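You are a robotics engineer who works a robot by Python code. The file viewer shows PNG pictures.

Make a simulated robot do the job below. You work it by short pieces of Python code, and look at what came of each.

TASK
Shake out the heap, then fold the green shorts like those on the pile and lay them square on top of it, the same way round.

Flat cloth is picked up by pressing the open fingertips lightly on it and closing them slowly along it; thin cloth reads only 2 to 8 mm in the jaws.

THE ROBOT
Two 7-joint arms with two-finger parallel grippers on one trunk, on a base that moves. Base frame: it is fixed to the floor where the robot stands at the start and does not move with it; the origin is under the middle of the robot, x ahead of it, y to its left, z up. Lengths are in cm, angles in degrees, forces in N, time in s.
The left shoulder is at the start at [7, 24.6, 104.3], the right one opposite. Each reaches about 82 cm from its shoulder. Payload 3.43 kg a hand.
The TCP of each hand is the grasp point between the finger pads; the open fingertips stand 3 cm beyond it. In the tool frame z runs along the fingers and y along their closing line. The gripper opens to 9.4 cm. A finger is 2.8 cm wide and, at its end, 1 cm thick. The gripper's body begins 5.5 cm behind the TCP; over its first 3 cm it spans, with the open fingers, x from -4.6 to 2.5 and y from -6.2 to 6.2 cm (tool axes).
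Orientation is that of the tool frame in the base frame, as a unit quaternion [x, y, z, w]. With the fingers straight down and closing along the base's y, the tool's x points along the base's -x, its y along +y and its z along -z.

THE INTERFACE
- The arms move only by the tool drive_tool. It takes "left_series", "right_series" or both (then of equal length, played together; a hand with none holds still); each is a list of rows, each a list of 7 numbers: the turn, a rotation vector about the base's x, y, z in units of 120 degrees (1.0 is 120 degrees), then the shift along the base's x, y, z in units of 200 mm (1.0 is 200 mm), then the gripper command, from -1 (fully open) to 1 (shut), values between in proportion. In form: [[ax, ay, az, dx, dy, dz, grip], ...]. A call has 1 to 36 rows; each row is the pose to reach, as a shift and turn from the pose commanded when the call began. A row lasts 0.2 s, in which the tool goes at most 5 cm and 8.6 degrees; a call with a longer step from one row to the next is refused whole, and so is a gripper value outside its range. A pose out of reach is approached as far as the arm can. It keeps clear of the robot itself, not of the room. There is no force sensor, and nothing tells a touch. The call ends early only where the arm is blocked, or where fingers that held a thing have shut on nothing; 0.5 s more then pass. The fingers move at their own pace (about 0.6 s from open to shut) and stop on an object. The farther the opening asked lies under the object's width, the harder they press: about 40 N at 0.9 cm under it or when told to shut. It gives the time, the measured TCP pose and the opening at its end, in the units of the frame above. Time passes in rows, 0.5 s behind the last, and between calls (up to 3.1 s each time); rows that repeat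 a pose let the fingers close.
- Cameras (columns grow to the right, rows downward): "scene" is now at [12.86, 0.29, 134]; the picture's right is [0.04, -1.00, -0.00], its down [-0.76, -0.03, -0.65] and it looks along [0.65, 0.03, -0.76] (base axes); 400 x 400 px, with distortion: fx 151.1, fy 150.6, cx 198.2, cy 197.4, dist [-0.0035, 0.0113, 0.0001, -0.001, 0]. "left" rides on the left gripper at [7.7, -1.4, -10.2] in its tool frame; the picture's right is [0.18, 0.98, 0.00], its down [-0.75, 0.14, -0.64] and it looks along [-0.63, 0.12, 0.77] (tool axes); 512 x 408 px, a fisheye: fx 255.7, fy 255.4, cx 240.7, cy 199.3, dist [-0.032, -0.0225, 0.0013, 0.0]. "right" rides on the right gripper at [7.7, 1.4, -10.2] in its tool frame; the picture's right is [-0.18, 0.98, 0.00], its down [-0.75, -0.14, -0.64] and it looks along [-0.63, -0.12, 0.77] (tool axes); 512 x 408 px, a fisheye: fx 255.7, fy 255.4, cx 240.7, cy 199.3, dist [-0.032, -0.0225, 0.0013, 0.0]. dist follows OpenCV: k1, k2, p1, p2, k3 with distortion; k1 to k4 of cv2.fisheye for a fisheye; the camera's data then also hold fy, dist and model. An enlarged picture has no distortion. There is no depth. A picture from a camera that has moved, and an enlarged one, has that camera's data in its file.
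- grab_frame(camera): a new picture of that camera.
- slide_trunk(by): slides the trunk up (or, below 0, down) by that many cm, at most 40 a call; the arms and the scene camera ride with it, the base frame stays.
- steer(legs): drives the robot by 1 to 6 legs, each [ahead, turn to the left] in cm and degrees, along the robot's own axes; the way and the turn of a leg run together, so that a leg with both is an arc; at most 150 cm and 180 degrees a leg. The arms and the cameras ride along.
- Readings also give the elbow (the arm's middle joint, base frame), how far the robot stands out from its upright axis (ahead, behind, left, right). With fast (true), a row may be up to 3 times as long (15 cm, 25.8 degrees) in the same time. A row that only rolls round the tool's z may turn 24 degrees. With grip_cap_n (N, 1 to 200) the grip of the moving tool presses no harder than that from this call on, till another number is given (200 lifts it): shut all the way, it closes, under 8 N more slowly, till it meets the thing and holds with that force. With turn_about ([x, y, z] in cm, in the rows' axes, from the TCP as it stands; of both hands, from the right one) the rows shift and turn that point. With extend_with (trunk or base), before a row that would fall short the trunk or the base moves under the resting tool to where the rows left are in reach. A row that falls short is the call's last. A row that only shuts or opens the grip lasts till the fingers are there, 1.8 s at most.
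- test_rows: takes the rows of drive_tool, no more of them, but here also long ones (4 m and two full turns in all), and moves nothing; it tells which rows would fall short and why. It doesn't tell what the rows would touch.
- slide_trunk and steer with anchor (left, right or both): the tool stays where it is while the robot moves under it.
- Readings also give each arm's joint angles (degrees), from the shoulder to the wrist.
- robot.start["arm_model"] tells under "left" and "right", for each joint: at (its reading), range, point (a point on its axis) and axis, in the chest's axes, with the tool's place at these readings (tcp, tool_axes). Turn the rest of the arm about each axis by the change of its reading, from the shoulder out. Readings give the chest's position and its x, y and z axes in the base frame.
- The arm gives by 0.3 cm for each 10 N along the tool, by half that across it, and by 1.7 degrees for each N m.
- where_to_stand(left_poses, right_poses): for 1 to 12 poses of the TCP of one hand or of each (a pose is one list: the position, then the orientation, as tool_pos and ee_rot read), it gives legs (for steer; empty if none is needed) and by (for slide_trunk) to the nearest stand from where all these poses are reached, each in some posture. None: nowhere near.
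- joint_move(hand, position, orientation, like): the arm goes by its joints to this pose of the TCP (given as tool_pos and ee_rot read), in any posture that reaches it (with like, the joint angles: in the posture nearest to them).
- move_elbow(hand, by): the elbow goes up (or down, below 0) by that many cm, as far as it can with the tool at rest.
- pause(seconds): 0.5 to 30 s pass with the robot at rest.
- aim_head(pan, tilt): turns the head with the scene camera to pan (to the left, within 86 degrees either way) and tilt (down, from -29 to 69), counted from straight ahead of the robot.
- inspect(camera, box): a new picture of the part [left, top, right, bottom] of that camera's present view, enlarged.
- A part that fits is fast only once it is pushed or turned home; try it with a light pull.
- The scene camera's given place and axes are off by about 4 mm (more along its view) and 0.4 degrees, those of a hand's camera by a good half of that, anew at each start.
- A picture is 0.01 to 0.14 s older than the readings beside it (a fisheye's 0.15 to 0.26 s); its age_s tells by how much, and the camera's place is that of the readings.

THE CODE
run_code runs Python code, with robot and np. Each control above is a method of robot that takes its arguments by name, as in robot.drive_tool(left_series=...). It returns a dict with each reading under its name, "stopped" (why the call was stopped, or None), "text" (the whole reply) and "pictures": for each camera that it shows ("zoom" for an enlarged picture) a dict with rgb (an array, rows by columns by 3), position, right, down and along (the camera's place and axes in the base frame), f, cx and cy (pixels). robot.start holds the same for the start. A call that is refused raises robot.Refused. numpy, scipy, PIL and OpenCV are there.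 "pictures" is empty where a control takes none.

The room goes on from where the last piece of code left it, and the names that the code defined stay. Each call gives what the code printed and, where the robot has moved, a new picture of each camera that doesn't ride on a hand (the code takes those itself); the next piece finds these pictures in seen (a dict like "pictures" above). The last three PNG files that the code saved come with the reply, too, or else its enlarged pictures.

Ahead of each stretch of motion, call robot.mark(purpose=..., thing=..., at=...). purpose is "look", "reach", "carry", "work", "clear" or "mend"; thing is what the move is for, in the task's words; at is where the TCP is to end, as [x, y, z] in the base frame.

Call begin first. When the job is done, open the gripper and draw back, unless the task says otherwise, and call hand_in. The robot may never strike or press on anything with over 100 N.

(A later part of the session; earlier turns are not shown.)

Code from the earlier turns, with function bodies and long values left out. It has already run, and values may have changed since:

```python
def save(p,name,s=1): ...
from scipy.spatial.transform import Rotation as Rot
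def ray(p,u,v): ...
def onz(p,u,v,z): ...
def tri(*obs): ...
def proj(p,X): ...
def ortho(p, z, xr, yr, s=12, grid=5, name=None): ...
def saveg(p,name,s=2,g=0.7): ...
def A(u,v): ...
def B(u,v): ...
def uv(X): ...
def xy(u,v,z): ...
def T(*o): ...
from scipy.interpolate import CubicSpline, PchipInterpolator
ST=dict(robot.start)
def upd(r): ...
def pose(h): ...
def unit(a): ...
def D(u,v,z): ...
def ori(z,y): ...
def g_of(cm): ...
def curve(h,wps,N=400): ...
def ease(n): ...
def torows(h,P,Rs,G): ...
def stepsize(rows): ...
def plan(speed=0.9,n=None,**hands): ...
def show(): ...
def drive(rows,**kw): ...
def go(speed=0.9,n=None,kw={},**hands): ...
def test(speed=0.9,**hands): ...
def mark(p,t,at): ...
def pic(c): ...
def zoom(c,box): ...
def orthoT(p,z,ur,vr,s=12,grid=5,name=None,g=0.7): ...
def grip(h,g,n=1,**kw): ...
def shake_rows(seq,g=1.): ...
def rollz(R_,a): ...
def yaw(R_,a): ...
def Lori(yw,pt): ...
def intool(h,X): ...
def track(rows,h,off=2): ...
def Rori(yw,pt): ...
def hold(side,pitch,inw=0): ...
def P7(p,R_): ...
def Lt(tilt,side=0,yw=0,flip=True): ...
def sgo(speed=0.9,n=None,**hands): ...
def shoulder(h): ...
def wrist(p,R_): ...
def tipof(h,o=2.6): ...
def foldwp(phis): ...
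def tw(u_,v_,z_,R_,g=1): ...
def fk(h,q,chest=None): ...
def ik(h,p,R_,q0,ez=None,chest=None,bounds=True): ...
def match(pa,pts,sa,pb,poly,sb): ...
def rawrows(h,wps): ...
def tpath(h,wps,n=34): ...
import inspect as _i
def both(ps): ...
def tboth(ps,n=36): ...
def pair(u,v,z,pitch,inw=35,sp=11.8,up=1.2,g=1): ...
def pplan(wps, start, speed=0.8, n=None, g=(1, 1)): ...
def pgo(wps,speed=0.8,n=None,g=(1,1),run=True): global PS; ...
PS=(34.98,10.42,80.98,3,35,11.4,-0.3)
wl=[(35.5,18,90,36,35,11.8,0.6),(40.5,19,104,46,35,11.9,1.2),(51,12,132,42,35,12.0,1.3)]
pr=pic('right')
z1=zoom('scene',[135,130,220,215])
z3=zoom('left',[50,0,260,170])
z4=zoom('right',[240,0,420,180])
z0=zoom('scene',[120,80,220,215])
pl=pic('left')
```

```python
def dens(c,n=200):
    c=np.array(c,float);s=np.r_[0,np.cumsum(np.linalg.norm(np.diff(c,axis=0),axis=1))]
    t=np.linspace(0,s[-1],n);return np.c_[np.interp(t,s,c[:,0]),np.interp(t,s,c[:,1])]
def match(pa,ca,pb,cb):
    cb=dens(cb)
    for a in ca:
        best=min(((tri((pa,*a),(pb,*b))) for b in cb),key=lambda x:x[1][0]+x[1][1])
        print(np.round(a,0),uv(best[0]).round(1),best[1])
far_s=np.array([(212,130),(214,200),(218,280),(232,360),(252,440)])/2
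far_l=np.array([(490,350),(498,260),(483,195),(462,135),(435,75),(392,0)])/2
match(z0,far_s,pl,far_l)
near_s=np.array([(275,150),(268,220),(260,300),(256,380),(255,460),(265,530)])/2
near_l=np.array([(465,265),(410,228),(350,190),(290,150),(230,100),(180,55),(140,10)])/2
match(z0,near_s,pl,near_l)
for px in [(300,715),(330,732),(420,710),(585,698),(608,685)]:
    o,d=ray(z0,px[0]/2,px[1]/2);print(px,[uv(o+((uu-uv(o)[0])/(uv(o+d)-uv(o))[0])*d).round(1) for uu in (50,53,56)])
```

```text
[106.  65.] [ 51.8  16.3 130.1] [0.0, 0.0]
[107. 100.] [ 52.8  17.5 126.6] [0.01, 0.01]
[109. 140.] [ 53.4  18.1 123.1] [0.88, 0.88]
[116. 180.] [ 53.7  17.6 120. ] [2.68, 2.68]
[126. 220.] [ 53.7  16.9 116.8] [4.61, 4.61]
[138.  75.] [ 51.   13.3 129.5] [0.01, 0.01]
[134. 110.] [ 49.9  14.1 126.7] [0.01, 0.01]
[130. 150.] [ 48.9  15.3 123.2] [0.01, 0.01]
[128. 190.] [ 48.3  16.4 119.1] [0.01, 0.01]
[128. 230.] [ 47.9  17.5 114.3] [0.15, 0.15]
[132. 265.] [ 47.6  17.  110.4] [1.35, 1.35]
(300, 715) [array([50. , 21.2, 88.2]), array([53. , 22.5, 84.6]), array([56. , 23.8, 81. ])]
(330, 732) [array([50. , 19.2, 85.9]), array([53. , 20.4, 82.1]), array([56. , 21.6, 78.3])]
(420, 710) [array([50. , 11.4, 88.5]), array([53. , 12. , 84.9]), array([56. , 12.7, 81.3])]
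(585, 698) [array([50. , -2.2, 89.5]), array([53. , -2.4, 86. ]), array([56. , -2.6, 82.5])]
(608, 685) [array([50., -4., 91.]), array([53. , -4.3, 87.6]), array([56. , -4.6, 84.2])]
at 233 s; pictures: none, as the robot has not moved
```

```python
def camat(h,p,R_):
    M=R_.as_matrix();s=1 if h=='left' else -1
    c=dict(f=255.7,fy=255.4,cx=240.7,cy=199.3,dist=[-0.032,-0.0225,0.0013,0],model='fisheye')
    c['position']=p+M@np.array([7.7,-1.4*s,-10.2]);c['right']=M@np.array([0.18*s,0.98,0]);c['down']=M@np.array([-0.75,0.14*s,-0.64]);c['along']=M@np.array([-0.63,0.12*s,0.77])
    return c
pts=[xy(53,22,86),xy(62,20,86),xy(53,-4,86),xy(60,20,105)]
for pt in (42,55,70,85):
    P=pair(51,12,132,pt)
    print(pt,[proj(camat(h,*P[k][:2]),pts).round(0).tolist() for k,h in enumerate(('left','right'))])
print({k:v for k,v in ST.items() if 'stand' in k or 'out' in k or 'reach' in k or 'extent' in k}); print(list(ST.keys()))
for j in robot.start['arm_model']['left']['joints'] if 'joints' in robot.start['arm_model']['left'] else []: print(j['range'])
print(uv(shoulder('left')),uv(shoulder('right')))
for pt in (55,65,75,85):
    for (uu,zz) in ((51,132),(45,122),(51,122)):
        print(pt,uu,zz,end=' ');pgo([(uu,12,zz,pt,35,12,1.3)],run=False)
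```

```text
42 [[[70.0, -51.0], [117.0, -66.0], [88.0, 34.0], [152.0, -65.0]], [[385.0, 48.0], [352.0, 23.0], [407.0, -36.0], [319.0, 65.0]]]
55 [[[127.0, -75.0], [176.0, -79.0], [133.0, 14.0], [207.0, -71.0]], [[344.0, 29.0], [307.0, 12.0], [352.0, -58.0], [284.0, 58.0]]]
70 [[[196.0, -87.0], [245.0, -80.0], [187.0, 3.0], [269.0, -66.0]], [[293.0, 19.0], [255.0, 10.0], [287.0, -69.0], [244.0, 60.0]]]
85 [[[265.0, -83.0], [312.0, -66.0], [243.0, 4.0], [328.0, -49.0]], [[242.0, 20.0], [203.0, 20.0], [222.0, -66.0], [206.0, 70.0]]]
{'stands out': [62.0, 27.0, 52.0, 40.0], "right joints allow a turn about the tool's z of": [200.0, -150.0], "left joints allow a turn about the tool's z of": [140.0, -250.0], 'left hand out of reach, approached as far as the arm can': 'row 2 (row 2: joint 4 at its end (1 is at the shoulder); short by 2.2 cm and 0.0 degrees)'}
['stopped', 'text', 'clock', 'left_tool_pos', 'left_ee_rot', 'left_opening', 'left_joint angles', 'left_elbow', 'right_tool_pos', 'right_ee_rot', 'right_opening', 'right_joint angles', 'right_elbow', 'trunk travel left (down, up)', 'robot x, y, heading', 'stands out', 'chest position', 'chest axes', 'head pan, tilt', 'pictures', 'arm_model', "right joints allow a turn about the tool's z of", "left joints allow a turn about the tool's z of", 'left hand out of reach, approached as far as the arm can']
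[ -1.47  25.48 115.32] [ -4.88 -23.66 115.33]
55 51 132 NOT RUN: 2 every row is in reach
55 45 122 NOT RUN: 4 every row is in reach
55 51 122 NOT RUN: 4 every row is in reach
65 51 132 NOT RUN: 5 every row is in reach
65 45 122 NOT RUN: 5 every row is in reach
65 51 122 NOT RUN: 5 every row is in reach
75 51 132 NOT RUN: 7 every row is in reach
75 45 122 NOT RUN: 7 every row is in reach
75 51 122 NOT RUN: 7 every row is in reach
85 51 132 NOT RUN: 8 right hand would fall short: row 7, 8 (row 7: the arm is stretched; short by 0.6 cm and 7.0 degrees; the last pose is in reach with the trunk moved by 10.0 cm; with extend_with the robot looks for a place from which the rows are in reach)
85 45 122 NOT RUN: 8 every row is in reach
85 51 122 NOT RUN: 8 every row is in reach
at 233 s; pictures: scene
```

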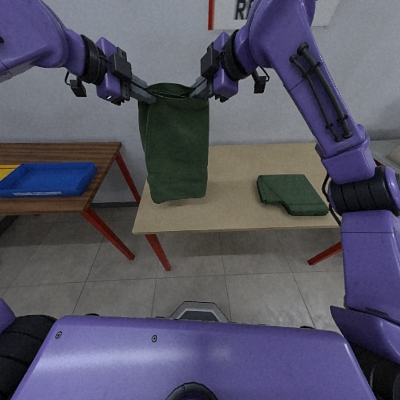

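```python
print(ST['trunk travel left (down, up)'])
mark('carry','green shorts',pose('left')[0]+np.array([0,0,8]))
upd(robot.slide_trunk(by=8))
tl=uv(tipof('left',2.8));print(tl,uv(tipof('right',2.8)))
PS=(tl[0],tl[1],tl[2],42,35,12.0,1.3)
w=(48,10,136,80,35,12.2,1.3)
mark('work','green shorts',pair(*w)[0][0])
r=pgo([w],0.8)
show()
z0=zoom('scene',[120,80,240,225]); saveg(z0,'a.png',s=2,g=0.55)
pl=pic('left');saveg(pl,'l.png',s=2);pr=pic('right');saveg(pr,'r.png',s=2)
```

```text
[-73.3, 10.7]
[ 51.11  11.93 139.89] [ 50.14   0.08 140.74]
left uvz [ 47.52  11.5  138.36] z [ 0.14 -0.57 -0.81] y [ 0.98 -0.01  0.18] open 0.83 elbow [ 16.78  37.31 142.71] q [141.5, 31.7, 57.8, 66.9, 2.1, -94.8, -31.5]
right uvz [ 47.26  -3.82 139.61] z [ 0.15  0.58 -0.8 ] y [-0.98  0.   -0.18] open 0.66 elbow [ 21.36 -28.75 134.9 ] q [110.8, 11.5, 117.6, 49.3, -32.3, -119.0, -6.8]
t 237.0 base [-10.41, -0.44, 8.8] chest [-10.18, -0.92, 123.41] stopped None
at 238 s; pictures: scene, a.png, l.png, r.png
```

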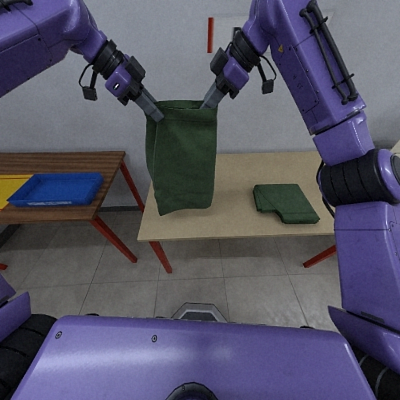

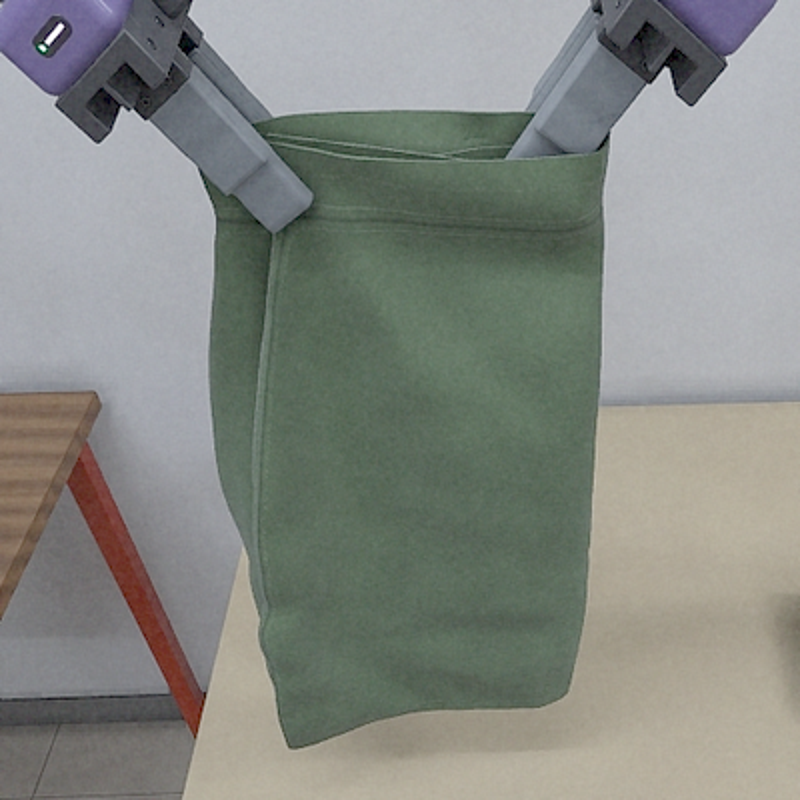

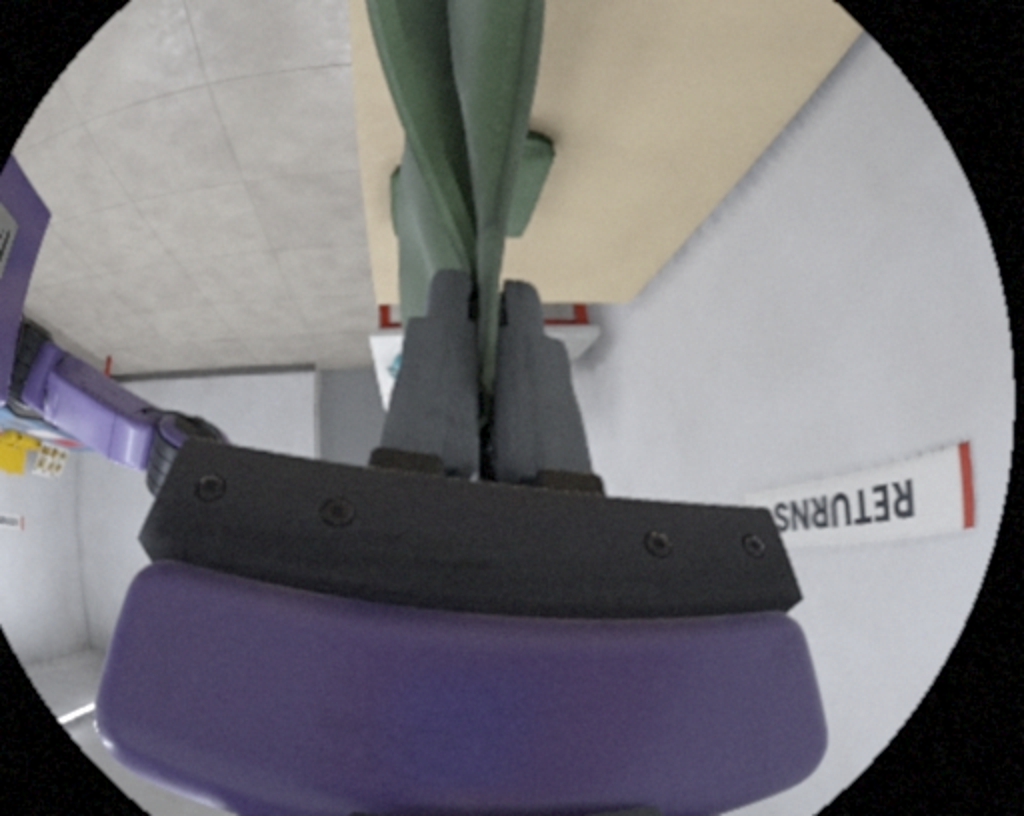

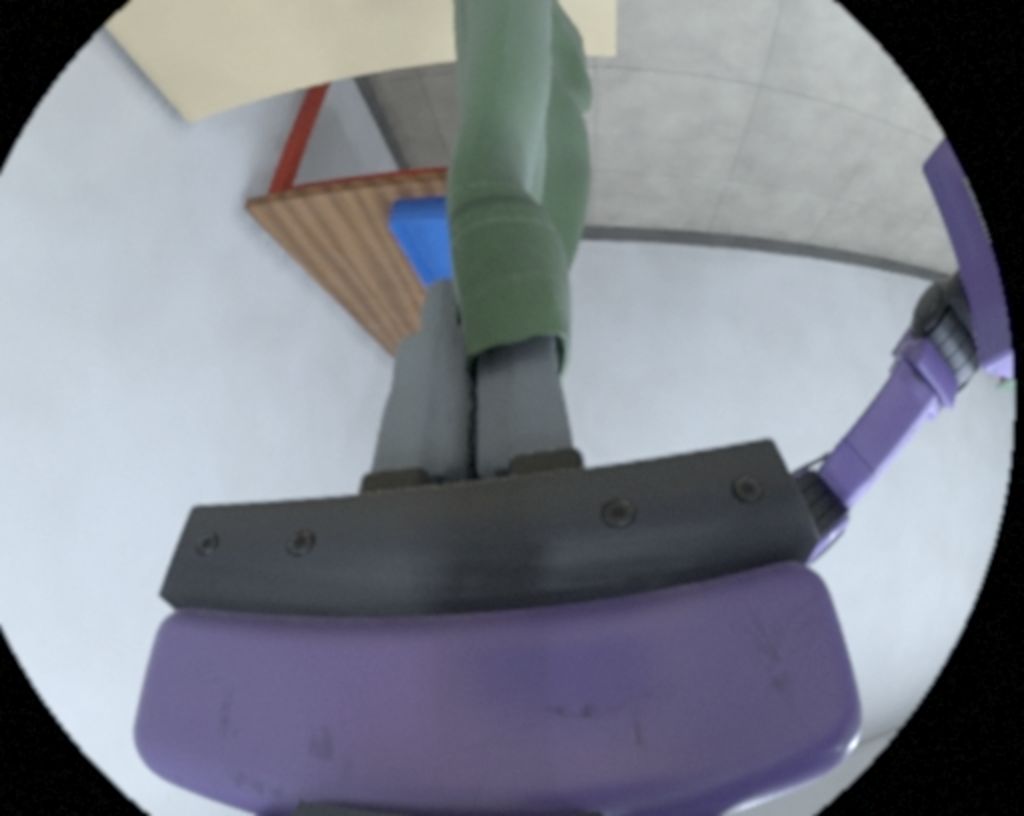

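```python
z4=zoom('right',[180,0,340,160]); saveg(z4,'b.png',s=2)
z3=zoom('left',[150,0,310,160]); saveg(z3,'c.png',s=2)
print(uv(pr['position']),uv(pl['position']))
for zz in (120,110,100,92):
    print(zz,[(uu,(2*proj(pr,xy(uu,19,zz))[0]).round(0).tolist()) for uu in (44,48,52,56,60)])
z0=zoom('scene',[135,140,220,225]); saveg(z0,'a.png',s=2,g=0.55)
```

```text
[ 45.02 -15.95 143.24] [ 45.52  23.72 142.02]
120 [(44, [581.0, 226.0]), (48, [531.0, 226.0]), (52, [483.0, 226.0]), (56, [435.0, 228.0]), (60, [390.0, 231.0])]
110 [(44, [577.0, 139.0]), (48, [533.0, 139.0]), (52, [490.0, 140.0]), (56, [448.0, 143.0]), (60, [407.0, 146.0])]
100 [(44, [573.0, 75.0]), (48, [534.0, 75.0]), (52, [496.0, 77.0]), (56, [458.0, 79.0]), (60, [422.0, 83.0])]
92 [(44, [569.0, 37.0]), (48, [534.0, 37.0]), (52, [500.0, 38.0]), (56, [465.0, 41.0]), (60, [432.0, 44.0])]
at 238 s; pictures: b.png, c.png, a.png
```

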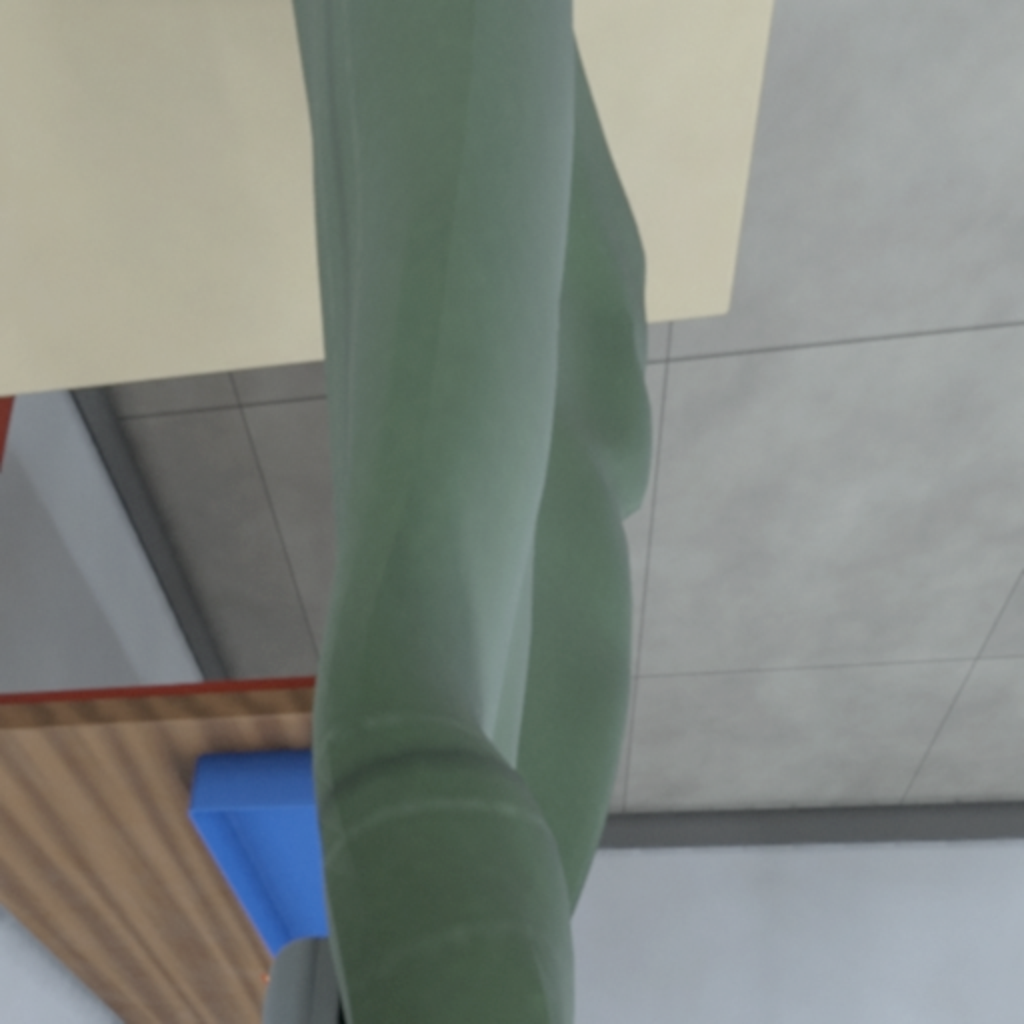

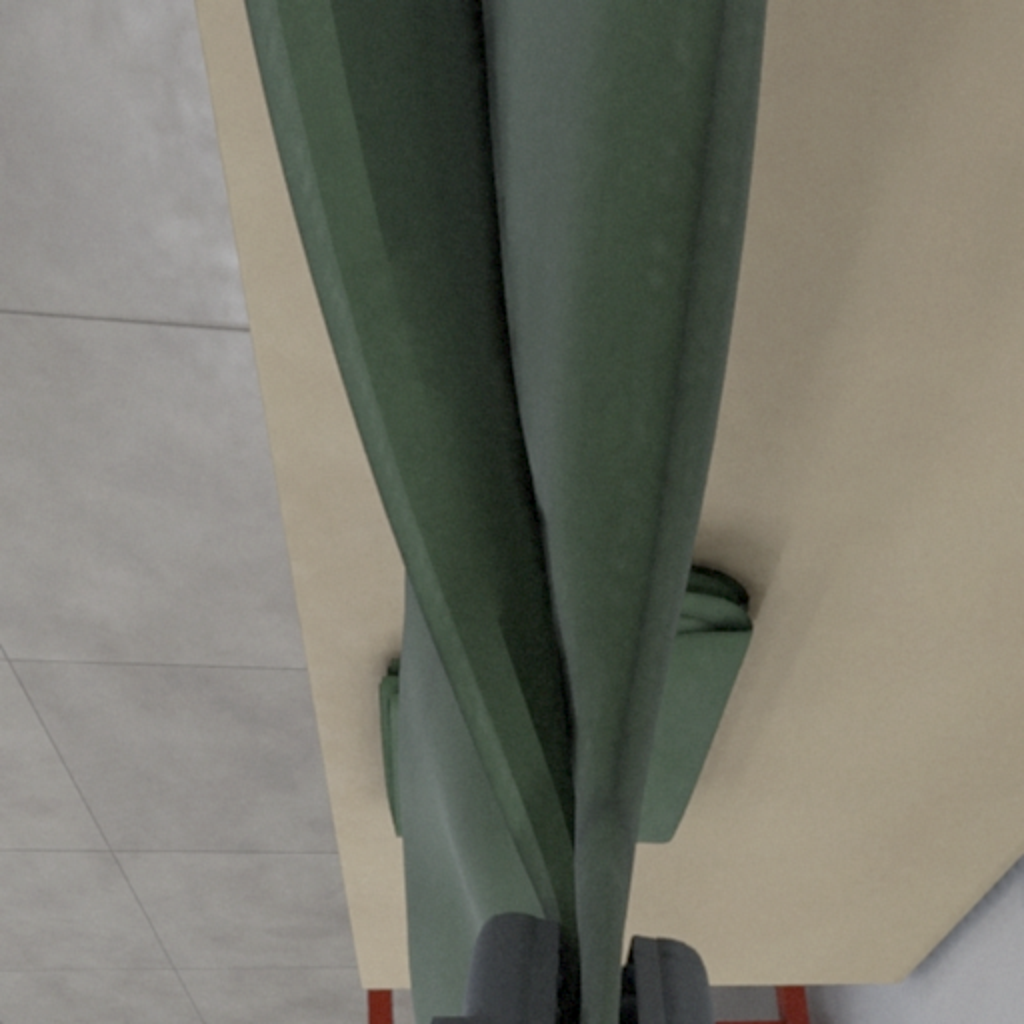

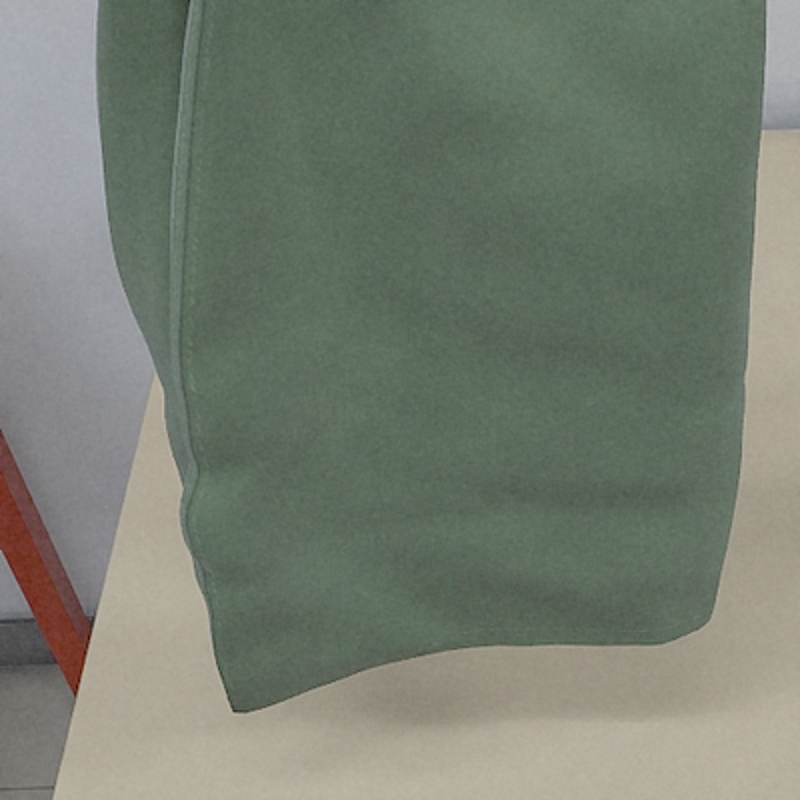

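```python
def pair(u,v,z,pitch,inw=35,sp=11.8,up=1.2,yw=0,g=1):
    a=np.radians(pitch);Y=Rot.from_rotvec([0,0,np.radians(yw)])
    tl=xy(u,v,z);tr=tl+Y.apply(xy(-up*np.cos(a),-sp,up*np.sin(a)))
    Rl=Y*hold('left',pitch,inw);Rr=Y*hold('right',pitch,inw)
    return (tl-2.8*Rl.as_matrix()[:,2],Rl,g),(tr-2.8*Rr.as_matrix()[:,2],Rr,g)
PS=tuple(PS)+(0,)
src=_i.getsource(pplan).replace("np.abs(W[i+1,3:5]-W[i,3:5]).max()/8.6","np.abs(W[i+1,[3,4,7]]-W[i,[3,4,7]]).max()/8.6");exec(src)
for w in [(44,-8,135,80,35,12.2,1.3,25),(42,-10,135,80,35,12.2,1.3,30),(42,-5,135,80,35,12.2,1.3,35),(44,-18,135,78,35,12.2,1.3,15),(40,0,135,80,35,12.2,1.3,45)]:
    print(w,end=' ');pgo([w],run=False)
```

```text
(44, -8, 135, 80, 35, 12.2, 1.3, 25) NOT RUN: 7 right hand would fall short: row 5, 6, 7 (row 5: the arm is stretched; short by 0.9 cm and 1.0 degrees; no clear posture reaches the last pose from here; it does with the base 10.0 cm ahead and 0.0 to the left; it does with the tool turned by [17.0, -18.0, -17.0] degrees about the base axes; with extend_with the robot looks for a place from which the rows are in reach)
(42, -10, 135, 80, 35, 12.2, 1.3, 30) NOT RUN: 7 right hand would fall short: row 5, 6, 7 (row 5: joint 6 at its end (1 is at the shoulder); short by 1.0 cm and 2.0 degrees; no clear posture reaches the last pose from here; it does with the base 10.0 cm ahead and 0.0 to the left; it does with the tool turned by [19.0, -16.0, -17.0] degrees about the base axes; with extend_with the robot looks for a place from which the rows are in reach)
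(42, -5, 135, 80, 35, 12.2, 1.3, 35) NOT RUN: 7 right hand would fall short: row 4, 5, 6, 7 (row 4: the arm is stretched; short by 0.5 cm and 1.0 degrees; no clear posture reaches the last pose from here; it does with the base 10.0 cm ahead and 0.0 to the left; it does with the tool turned by [20.0, -14.0, -17.0] degrees about the base axes; with extend_with the robot looks for a place from which the rows are in reach)
(44, -18, 135, 78, 35, 12.2, 1.3, 15) NOT RUN: 9 every row is in reach
(40, 0, 135, 80, 35, 12.2, 1.3, 45) NOT RUN: 9 right hand would fall short: row 5, 6, 7, 8, 9 (row 5: the arm is stretched; short by 1.0 cm and 6.0 degrees; no clear posture reaches the last pose from here; it does with the base 20.0 cm ahead and 0.0 to the left; with extend_with the robot looks for a place from which the rows are in reach)
at 238 s; pictures: scene
```

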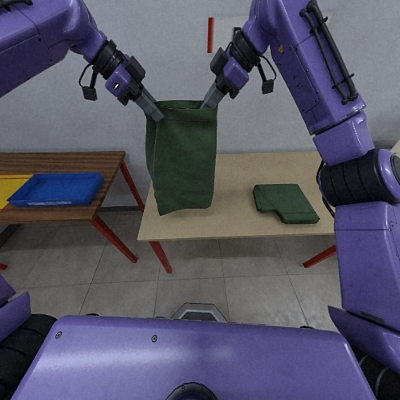

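```python
bx,by,bh=ST['robot x, y, heading'];B0=uv(np.array([bx,by,0]));H0=bh-12.8;print(B0,H0)
def tocur(w,ub,vb,hb,dz=0):
    a=np.radians(H0-hb);d=np.array([w[0]-ub,w[1]-vb]);c,s=np.cos(a),np.sin(a)
    q=np.array([c*d[0]-s*d[1],s*d[0]+c*d[1]])+B0[:2]
    return (q[0],q[1],w[2]-dz)+tuple(w[3:7])+(w[7]+H0-hb,)
def ptest(ws,per=4):
    W=np.array([PS]+list(ws),float);rows={}
    seq=[W[i]+(W[i+1]-W[i])*(j+1)/per for i in range(len(W)-1) for j in range(per)]
    for k,h in enumerate(('left','right')):
        P=[pair(*x)[k] for x in seq];rows[h+'_series']=torows(h,[p[0] for p in P],[p[1] for p in P],[1]*len(P))
    return robot.test_rows(**rows)['text']
VL=-49.8
lay=[(48,VL,135,80,35,12.2,1.3,0),(54,VL,127,80,35,12.2,1.3,0),(66,VL,117,78,35,12.2,1.3,0),(76,VL,108,72,35,12.2,1.3,0),(66,VL,104,55,35,12.2,1.3,0),(56,VL,96,35,35,12.2,1.3,0),(48.7,VL,87.5,15,35,12.2,1.3,0),(43,VL,87.5,15,35,12.2,1.3,0)]
for st in [(5,-55,0),(10,-55,0),(10,-45,0),(10,-35,0),(10,-28,0),(5,-40,0),(10,-62,0),(14,-40,0),(10,-40,10),(10,-40,-10),(10,-55,10)]:
    t=ptest([tocur(w,*st) for w in lay]);print(st,t[:330].replace('with extend_with the robot looks for a place from which the rows are in reach',''),'\n')
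```

```text
[-10.25   1.88   0.  ] -4.0
(5, -55, 0) every row is in reach 

(10, -55, 0) every row is in reach 

(10, -45, 0) right hand would fall short: row 25, 26, 27, 28, 29, 30, 31, 32 (row 25: joint 3, 5 at its end (1 is at the shoulder); short by 2.7 cm and 4.0 degrees; another posture of the arm reaches the last pose; ) 

(10, -35, 0) right hand would fall short: row 28, 29, 30, 31, 32 (row 28: joint 2, 7 at its end (1 is at the shoulder); short by 1.2 cm and 2.0 degrees; another posture of the arm reaches the last pose; ) 

(10, -28, 0) right hand would fall short: row 28, 29, 30, 31, 32 (row 28: joint 2, 7 at its end (1 is at the shoulder); short by 0.8 cm and 1.0 degrees; another posture of the arm reaches the last pose; ) 

(5, -40, 0) every row is in reach 

(10, -62, 0) every row is in reach 

(14, -40, 0) every row is in reach 

(10, -40, 10) every row is in reach 

(10, -40, -10) every row is in reach 

(10, -55, 10) right hand would fall short: row 24, 25, 26, 27, 28, 29, 30, 31, 32 (row 24: joint 4, 5 at its end (1 is at the shoulder); short by 1.9 cm and 3.0 degrees; another posture of the arm reaches the last pose; )
at 238 s; pictures: scene
```

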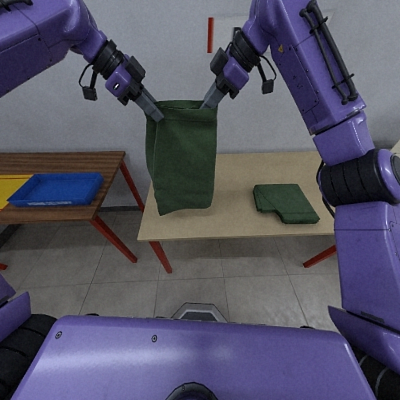

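```python
for st in [(5,-30,0),(5,-30,-6),(8,-30,-6),(8,-33,-4),(3,-33,-4),(5,-35,0),(5,-35,-8),(8,-26,-8),(2,-28,-6)]:
    t=ptest([tocur(w,*st) for w in lay]);print(st,t[:230].replace('with extend_with the robot looks for a place from which the rows are in reach',''),'\n')
```

```text
(5, -30, 0) left hand would fall short: row 14, 15, 16, 17 (row 14: joint 2 at its end (1 is at the shoulder); short by 0.7 cm and 0.0 degrees; another posture of the arm reaches the last pose; with extend_with the robot looks for a place fro 

(5, -30, -6) left hand would fall short: row 16 (row 16: the arm is stretched; short by 1.7 cm and 1.0 degrees; another posture of the arm reaches the last pose; )
ri 

(8, -30, -6) right hand would fall short: row 32 (row 32: joint 2, 7 at its end (1 is at the shoulder); short by 0.9 cm and 1.0 degrees; another posture of the arm reaches the last pose; with extend_with the robot looks for a place from which  

(8, -33, -4) right hand would fall short: row 30, 31, 32 (row 30: joint 2, 7 at its end (1 is at the shoulder); short by 0.8 cm and 1.0 degrees; another posture of the arm reaches the last pose; with extend_with the robot looks for a place fro 

(3, -33, -4) left hand would fall short: row 15, 16, 22 (row 15: the arm is stretched; short by 0.8 cm and 0.0 degrees; another posture of the arm reaches the last pose; with extend_with the robot looks for a place from which the rows are in r 

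(5, -35, 0) left hand would fall short: row 16 (row 16: the arm is stretched; short by 2.3 cm and 1.0 degrees; another posture of the arm reaches the last pose; )
ri 

(5, -35, -8) right hand would fall short: row 16, 27, 28, 29, 30, 31, 32 (row 16: the arm is stretched; short by 0.7 cm and 0.0 degrees; another posture of the arm reaches the last pose; with extend_with the robot looks for a place from which  

(8, -26, -8) right hand would fall short: row 25, 26, 27, 28, 29, 30, 31, 32 (row 25: joint 7 at its end (1 is at the shoulder); short by 0.8 cm and 1.0 degrees; another posture of the arm reaches the last pose; with extend_with the robot look 

(2, -28, -6) left hand would fall short: row 14, 15, 16, 17 (row 14: the arm is stretched; short by 2.6 cm and 1.0 degrees; another posture of the arm reaches the last pose; with extend_with the robot looks for a place from which the rows are
at 238 s; pictures: scene
```

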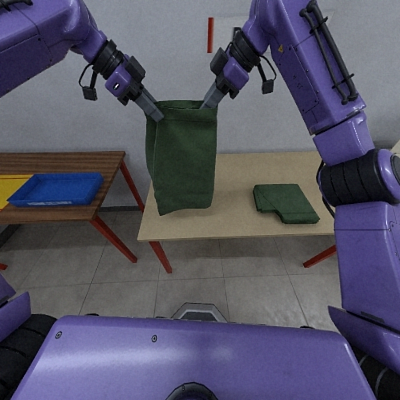

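```python
import re
def short(t):
    if 'every row' in t: return 'ok'
    return ' '.join(m[0][0].upper()+m[1] for m in re.findall(r'(left|right) hand would fall short: row (\d+)',t))
lay=[(48,VL,135,80,35,12.2,1.3,0),(54,VL,127,80,35,12.2,1.3,0),(66,VL,117,72,35,12.2,1.3,0),(76,VL,108,62,35,12.2,1.3,0),(66,VL,104,50,35,12.2,1.3,0),(56,VL,96,35,35,12.2,1.3,0),(48.7,VL,87.5,18,35,12.2,1.3,0),(44,VL,87.5,18,35,12.2,1.3,0)]
for hb in (0,-6):
  print('heading',hb)
  for ub in (3,6,9,12):
    print(ub,[(vb,short(ptest([tocur(w,ub,vb,hb) for w in lay]))) for vb in (-38,-42,-46,-50,-54,-58,-62)])
```

```text
heading 0
3 [(-38, 'ok'), (-42, 'ok'), (-46, 'ok'), (-50, 'ok'), (-54, 'ok'), (-58, 'ok'), (-62, 'ok')]
6 [(-38, 'ok'), (-42, 'ok'), (-46, 'ok'), (-50, 'ok'), (-54, 'ok'), (-58, 'ok'), (-62, 'ok')]
9 [(-38, 'ok'), (-42, 'R25'), (-46, 'ok'), (-50, 'ok'), (-54, 'ok'), (-58, 'ok'), (-62, 'ok')]
12 [(-38, 'ok'), (-42, 'ok'), (-46, 'R24'), (-50, 'ok'), (-54, 'ok'), (-58, 'ok'), (-62, 'ok')]
heading -6
3 [(-38, 'ok'), (-42, 'ok'), (-46, 'ok'), (-50, 'ok'), (-54, 'ok'), (-58, 'ok'), (-62, 'ok')]
6 [(-38, 'ok'), (-42, 'ok'), (-46, 'ok'), (-50, 'ok'), (-54, 'ok'), (-58, 'ok'), (-62, 'ok')]
9 [(-38, 'ok'), (-42, 'ok'), (-46, 'ok'), (-50, 'ok'), (-54, 'ok'), (-58, 'ok'), (-62, 'L24')]
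12 [(-38, 'ok'), (-42, 'ok'), (-46, 'ok'), (-50, 'ok'), (-54, 'ok'), (-58, 'L24'), (-62, 'L24')]
at 238 s; pictures: scene
```

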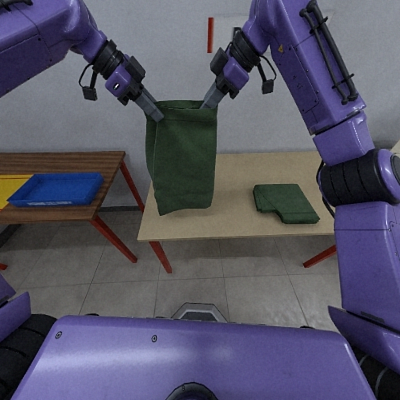

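```python
for px in [(240,712),(450,648),(665,643),(710,620)]:
    o,d=ray(z0,px[0]/2,px[1]/2);print(px,[uv(o+((uu-uv(o)[0])/(uv(o+d)-uv(o))[0])*d).round(1) for uu in (44,46,48,50)])
def sim(legs,s):
    u,v,h=s
    for a,t in legs:
        if abs(t)<1e-6: u+=a*np.cos(np.radians(h));v+=a*np.sin(np.radians(h))
        else:
            r=a/np.radians(t);u+=r*(np.sin(np.radians(h+t))-np.sin(np.radians(h)));v-=r*(np.cos(np.radians(h+t))-np.cos(np.radians(h)));h+=t
    return np.array([u,v,h])
from scipy.optimize import fsolve
mk=lambda x:[[8,x[0]],[x[1],0],[8,x[2]]]
x=fsolve(lambda x:sim(mk(x),(B0[0],B0[1],H0))-np.array([6,-40,-4]),[-70,30,70]);print(mk(x))
legs=[[float(a),float(b)] for a,b in mk(x)]
```

```text
(240, 712) [array([44. , 17.7, 92.1]), array([46. , 18.5, 89.1]), array([48. , 19.3, 86.2]), array([50. , 20.1, 83.2])]
(450, 648) [array([44. ,  6.5, 97.1]), array([46. ,  6.8, 94.4]), array([48. ,  7.1, 91.7]), array([50. ,  7.4, 89. ])]
(665, 643) [array([44. , -4. , 97.1]), array([46. , -4.2, 94.4]), array([48. , -4.5, 91.7]), array([50. , -4.7, 89. ])]
(710, 620) [array([44. , -6.1, 98.9]), array([46. , -6.4, 96.2]), array([48. , -6.8, 93.6]), array([50. , -7.1, 91. ])]
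[[8, np.float64(-76.6048523053201)], [np.float64(32.326531484142265), 0], [8, np.float64(76.6048523053201)]]
at 238 s; pictures: none, as the robot has not moved
```

```python
mark('carry','green shorts',xy(64,-30,138))
r=upd(robot.steer(legs=legs));print(r['stopped'])
show()
bx,by,bh=ST['robot x, y, heading'];B0=uv(np.array([bx,by,0]));H0=bh-12.8;print(B0,H0)
print(uv(tipof('left',2.8)),uv(tipof('right',2.8)))
pl=pic('left');saveg(pl,'l.png',s=2);pr=pic('right');saveg(pr,'r.png',s=2)
ps=pic('scene');saveg(ps,'s.png',s=2)
```

```text
None
left uvz [ 64.82 -25.14 138.36] z [ 0.19 -0.56 -0.81] y [0.98 0.08 0.17] open 0.83 elbow [ 32.18  -1.88 142.8 ] q [141.6, 31.7, 57.5, 66.9, 2.3, -94.8, -31.1]
right uvz [ 65.81 -40.52 139.63] z [ 0.1   0.59 -0.8 ] y [-0.98 -0.08 -0.17] open 0.64 elbow [ 41.84 -67.24 135.  ] q [110.9, 11.4, 117.3, 48.8, -31.8, -119.0, -7.4]
t 247.7 base [16.53, -37.11, 13.4] chest [16.74, -36.97, 123.41] stopped None
[  7.9  -39.85   0.  ] 0.5999999999999996
[ 65.34 -26.7  136.1 ] [ 66.08 -38.87 137.38]
at 249 s; pictures: scene, l.png, r.png, s.png
```

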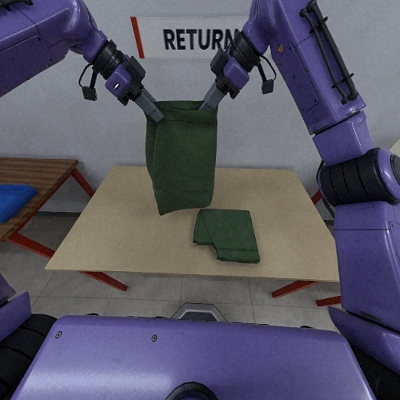

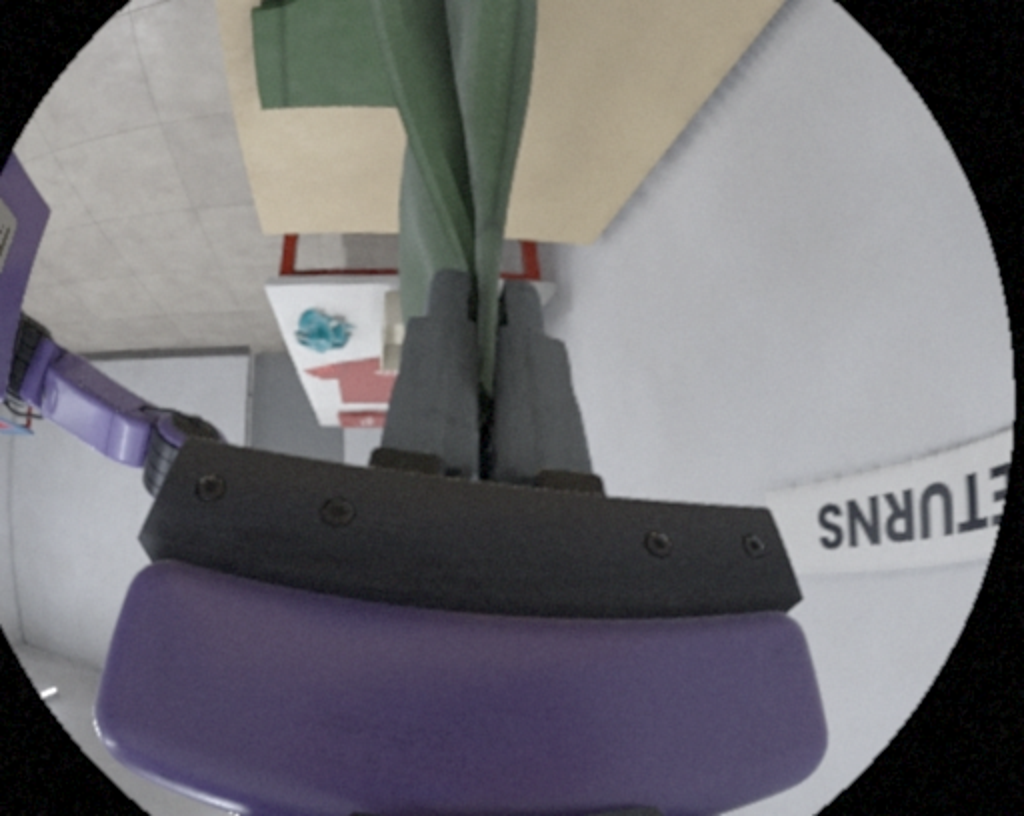

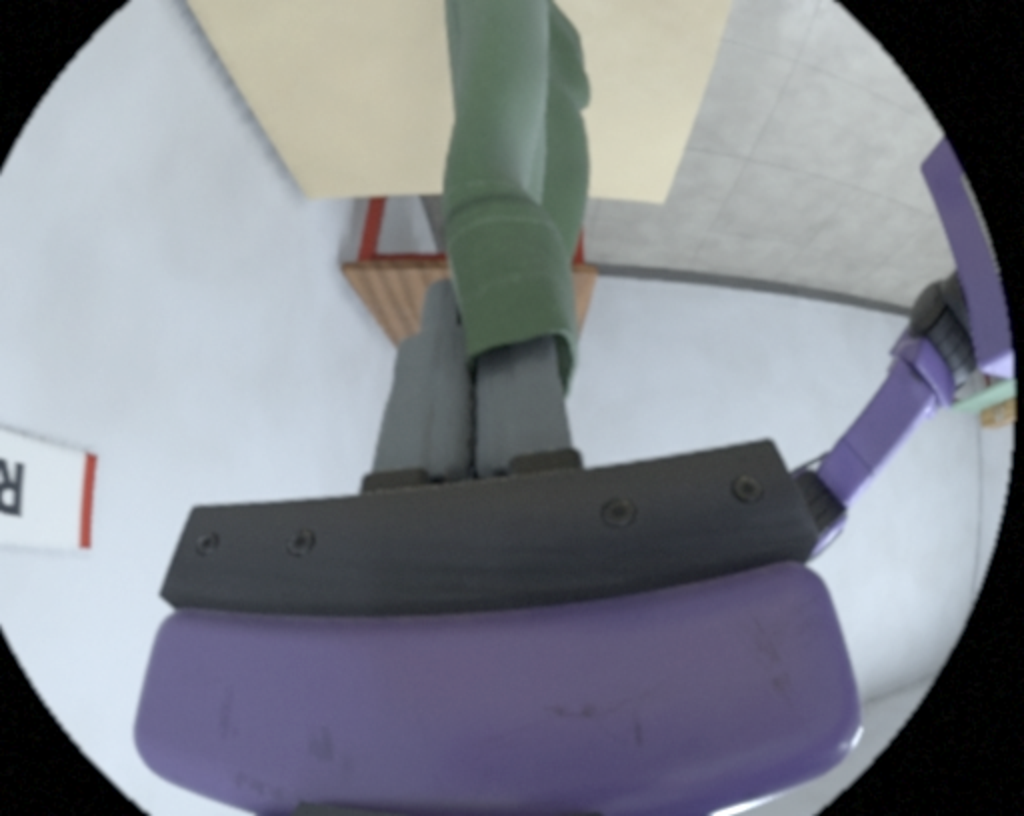

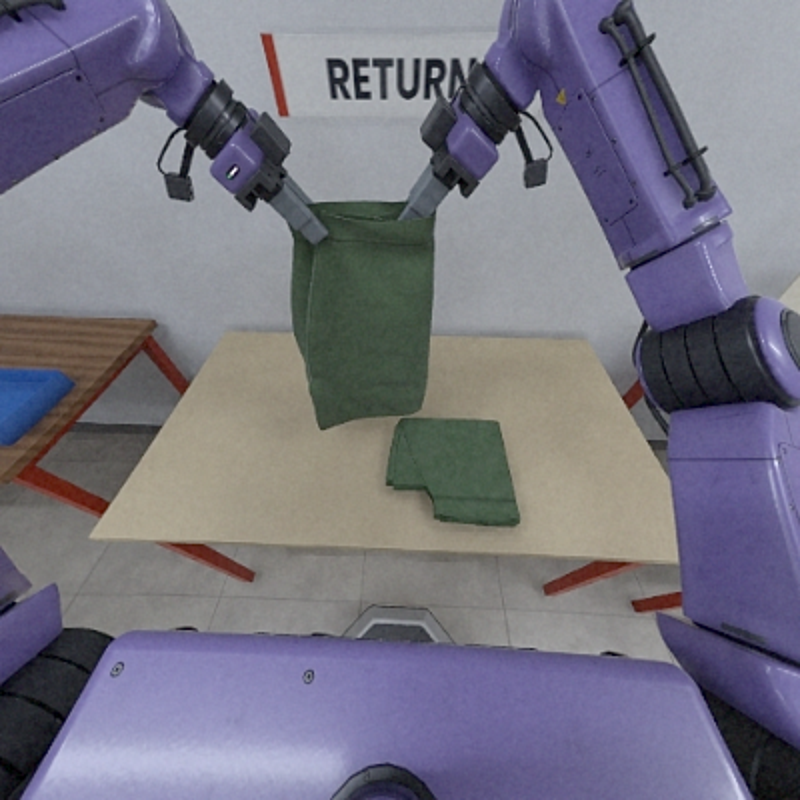

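```python
zp=zoom('scene',[185,195,270,275]); ZP0=zp
orthoT(zp,84.2,(38,80),(-72,-28),s=22,grid=2,name='a.png')
zl=zoom('left',[110,0,230,120]); ZL0=zl
orthoT(zl,84.2,(38,80),(-72,-28),s=22,grid=2,name='b.png')
saveg(zp,'c.png',s=2)
```

```text
at 251 s; pictures: a.png, b.png, c.png
```

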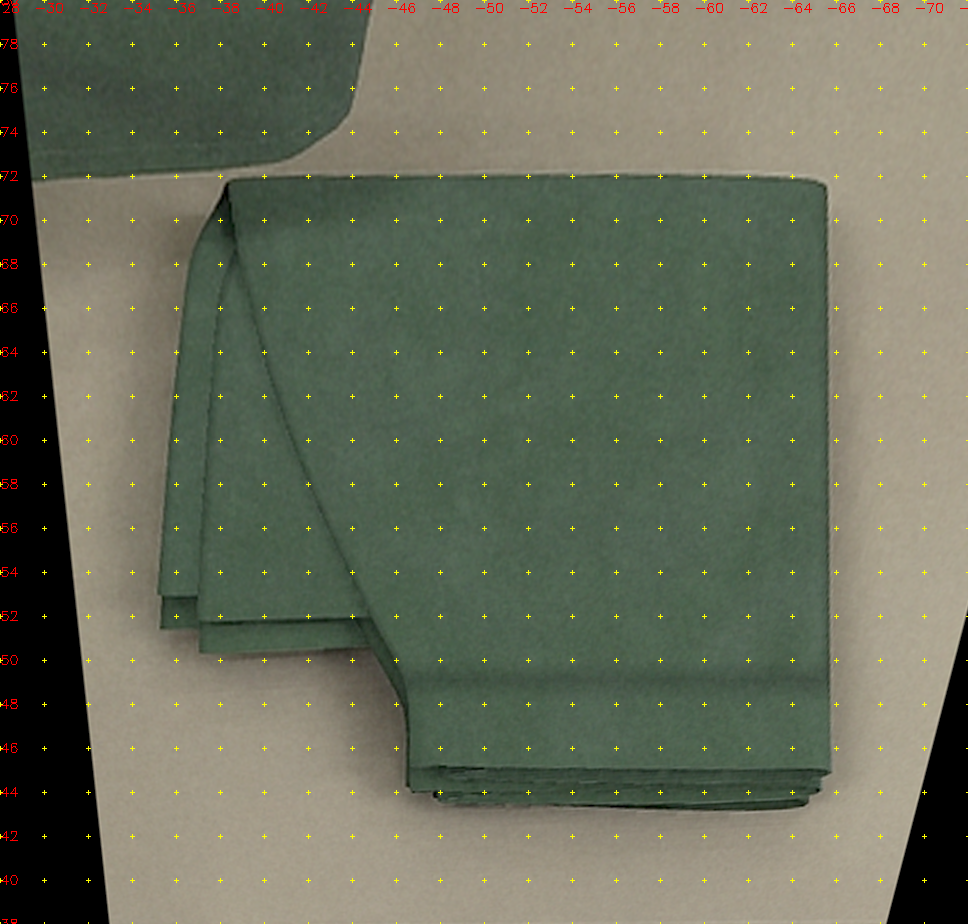

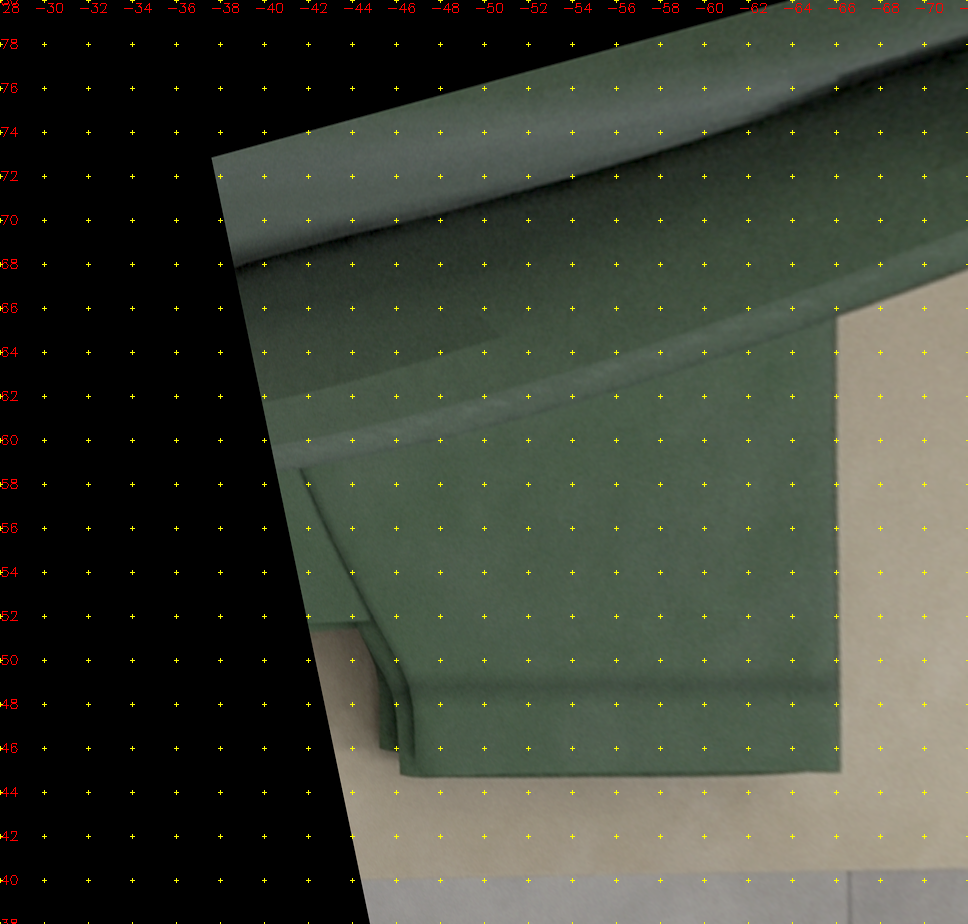

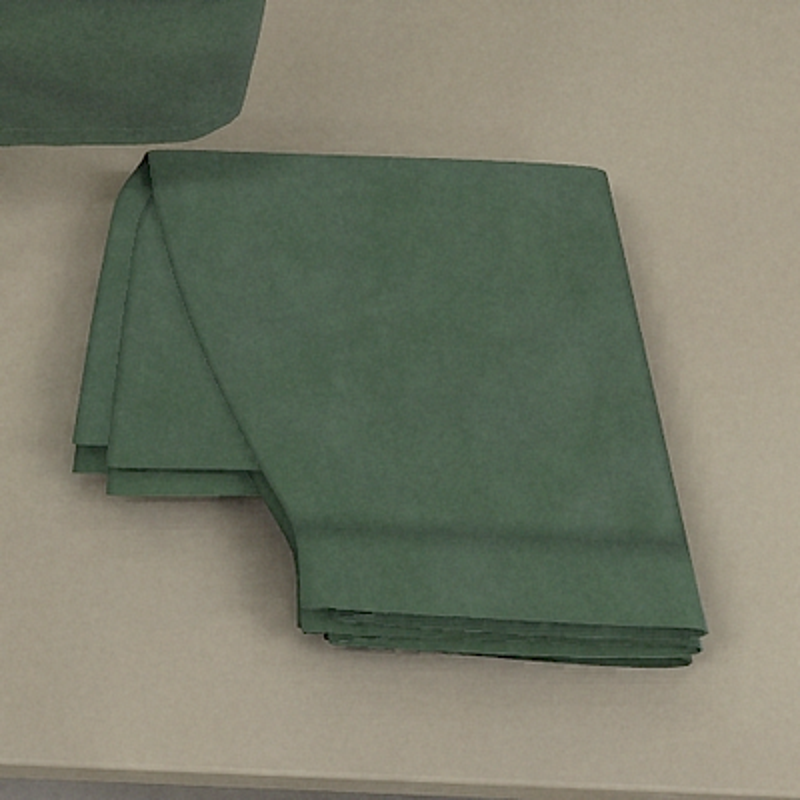

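```python
tl=uv(tipof('left',2.8));PS=(tl[0],tl[1],tl[2],80,35,12.2,1.3,4.6)
w=(52,-49.0,136,84,35,12.3,1.3,0)
mark('carry','green shorts',pair(*w)[0][0])
r=pgo([w],0.7)
show()
upd(robot.pause(seconds=1.0)) if False else None
ps=pic('scene');saveg(ps,'s.png',s=2)
z0=zoom('scene',[170,100,310,275]); saveg(z0,'a.png',s=2,g=0.55)
pl=pic('left');saveg(pl,'l.png',s=2)
```

```text
left uvz [ 51.69 -47.47 138.19] z [ 0.08 -0.57 -0.81] y [ 0.99 -0.    0.1 ] open 0.83 elbow [ 30.08 -10.22 147.7 ] q [150.5, 14.7, 64.3, 81.8, 4.8, -75.8, -17.9]
right uvz [ 51.61 -62.87 139.52] z [ 0.09  0.57 -0.81] y [-0.99 -0.   -0.11] open 0.64 elbow [ 31.07 -87.56 130.8 ] q [110.9, 58.8, 118.2, 91.7, -3.2, -131.7, 10.6]
t 253.7 base [16.53, -37.11, 13.4] chest [16.76, -36.95, 123.35] stopped None
at 255 s; pictures: scene, s.png, a.png, l.png
```

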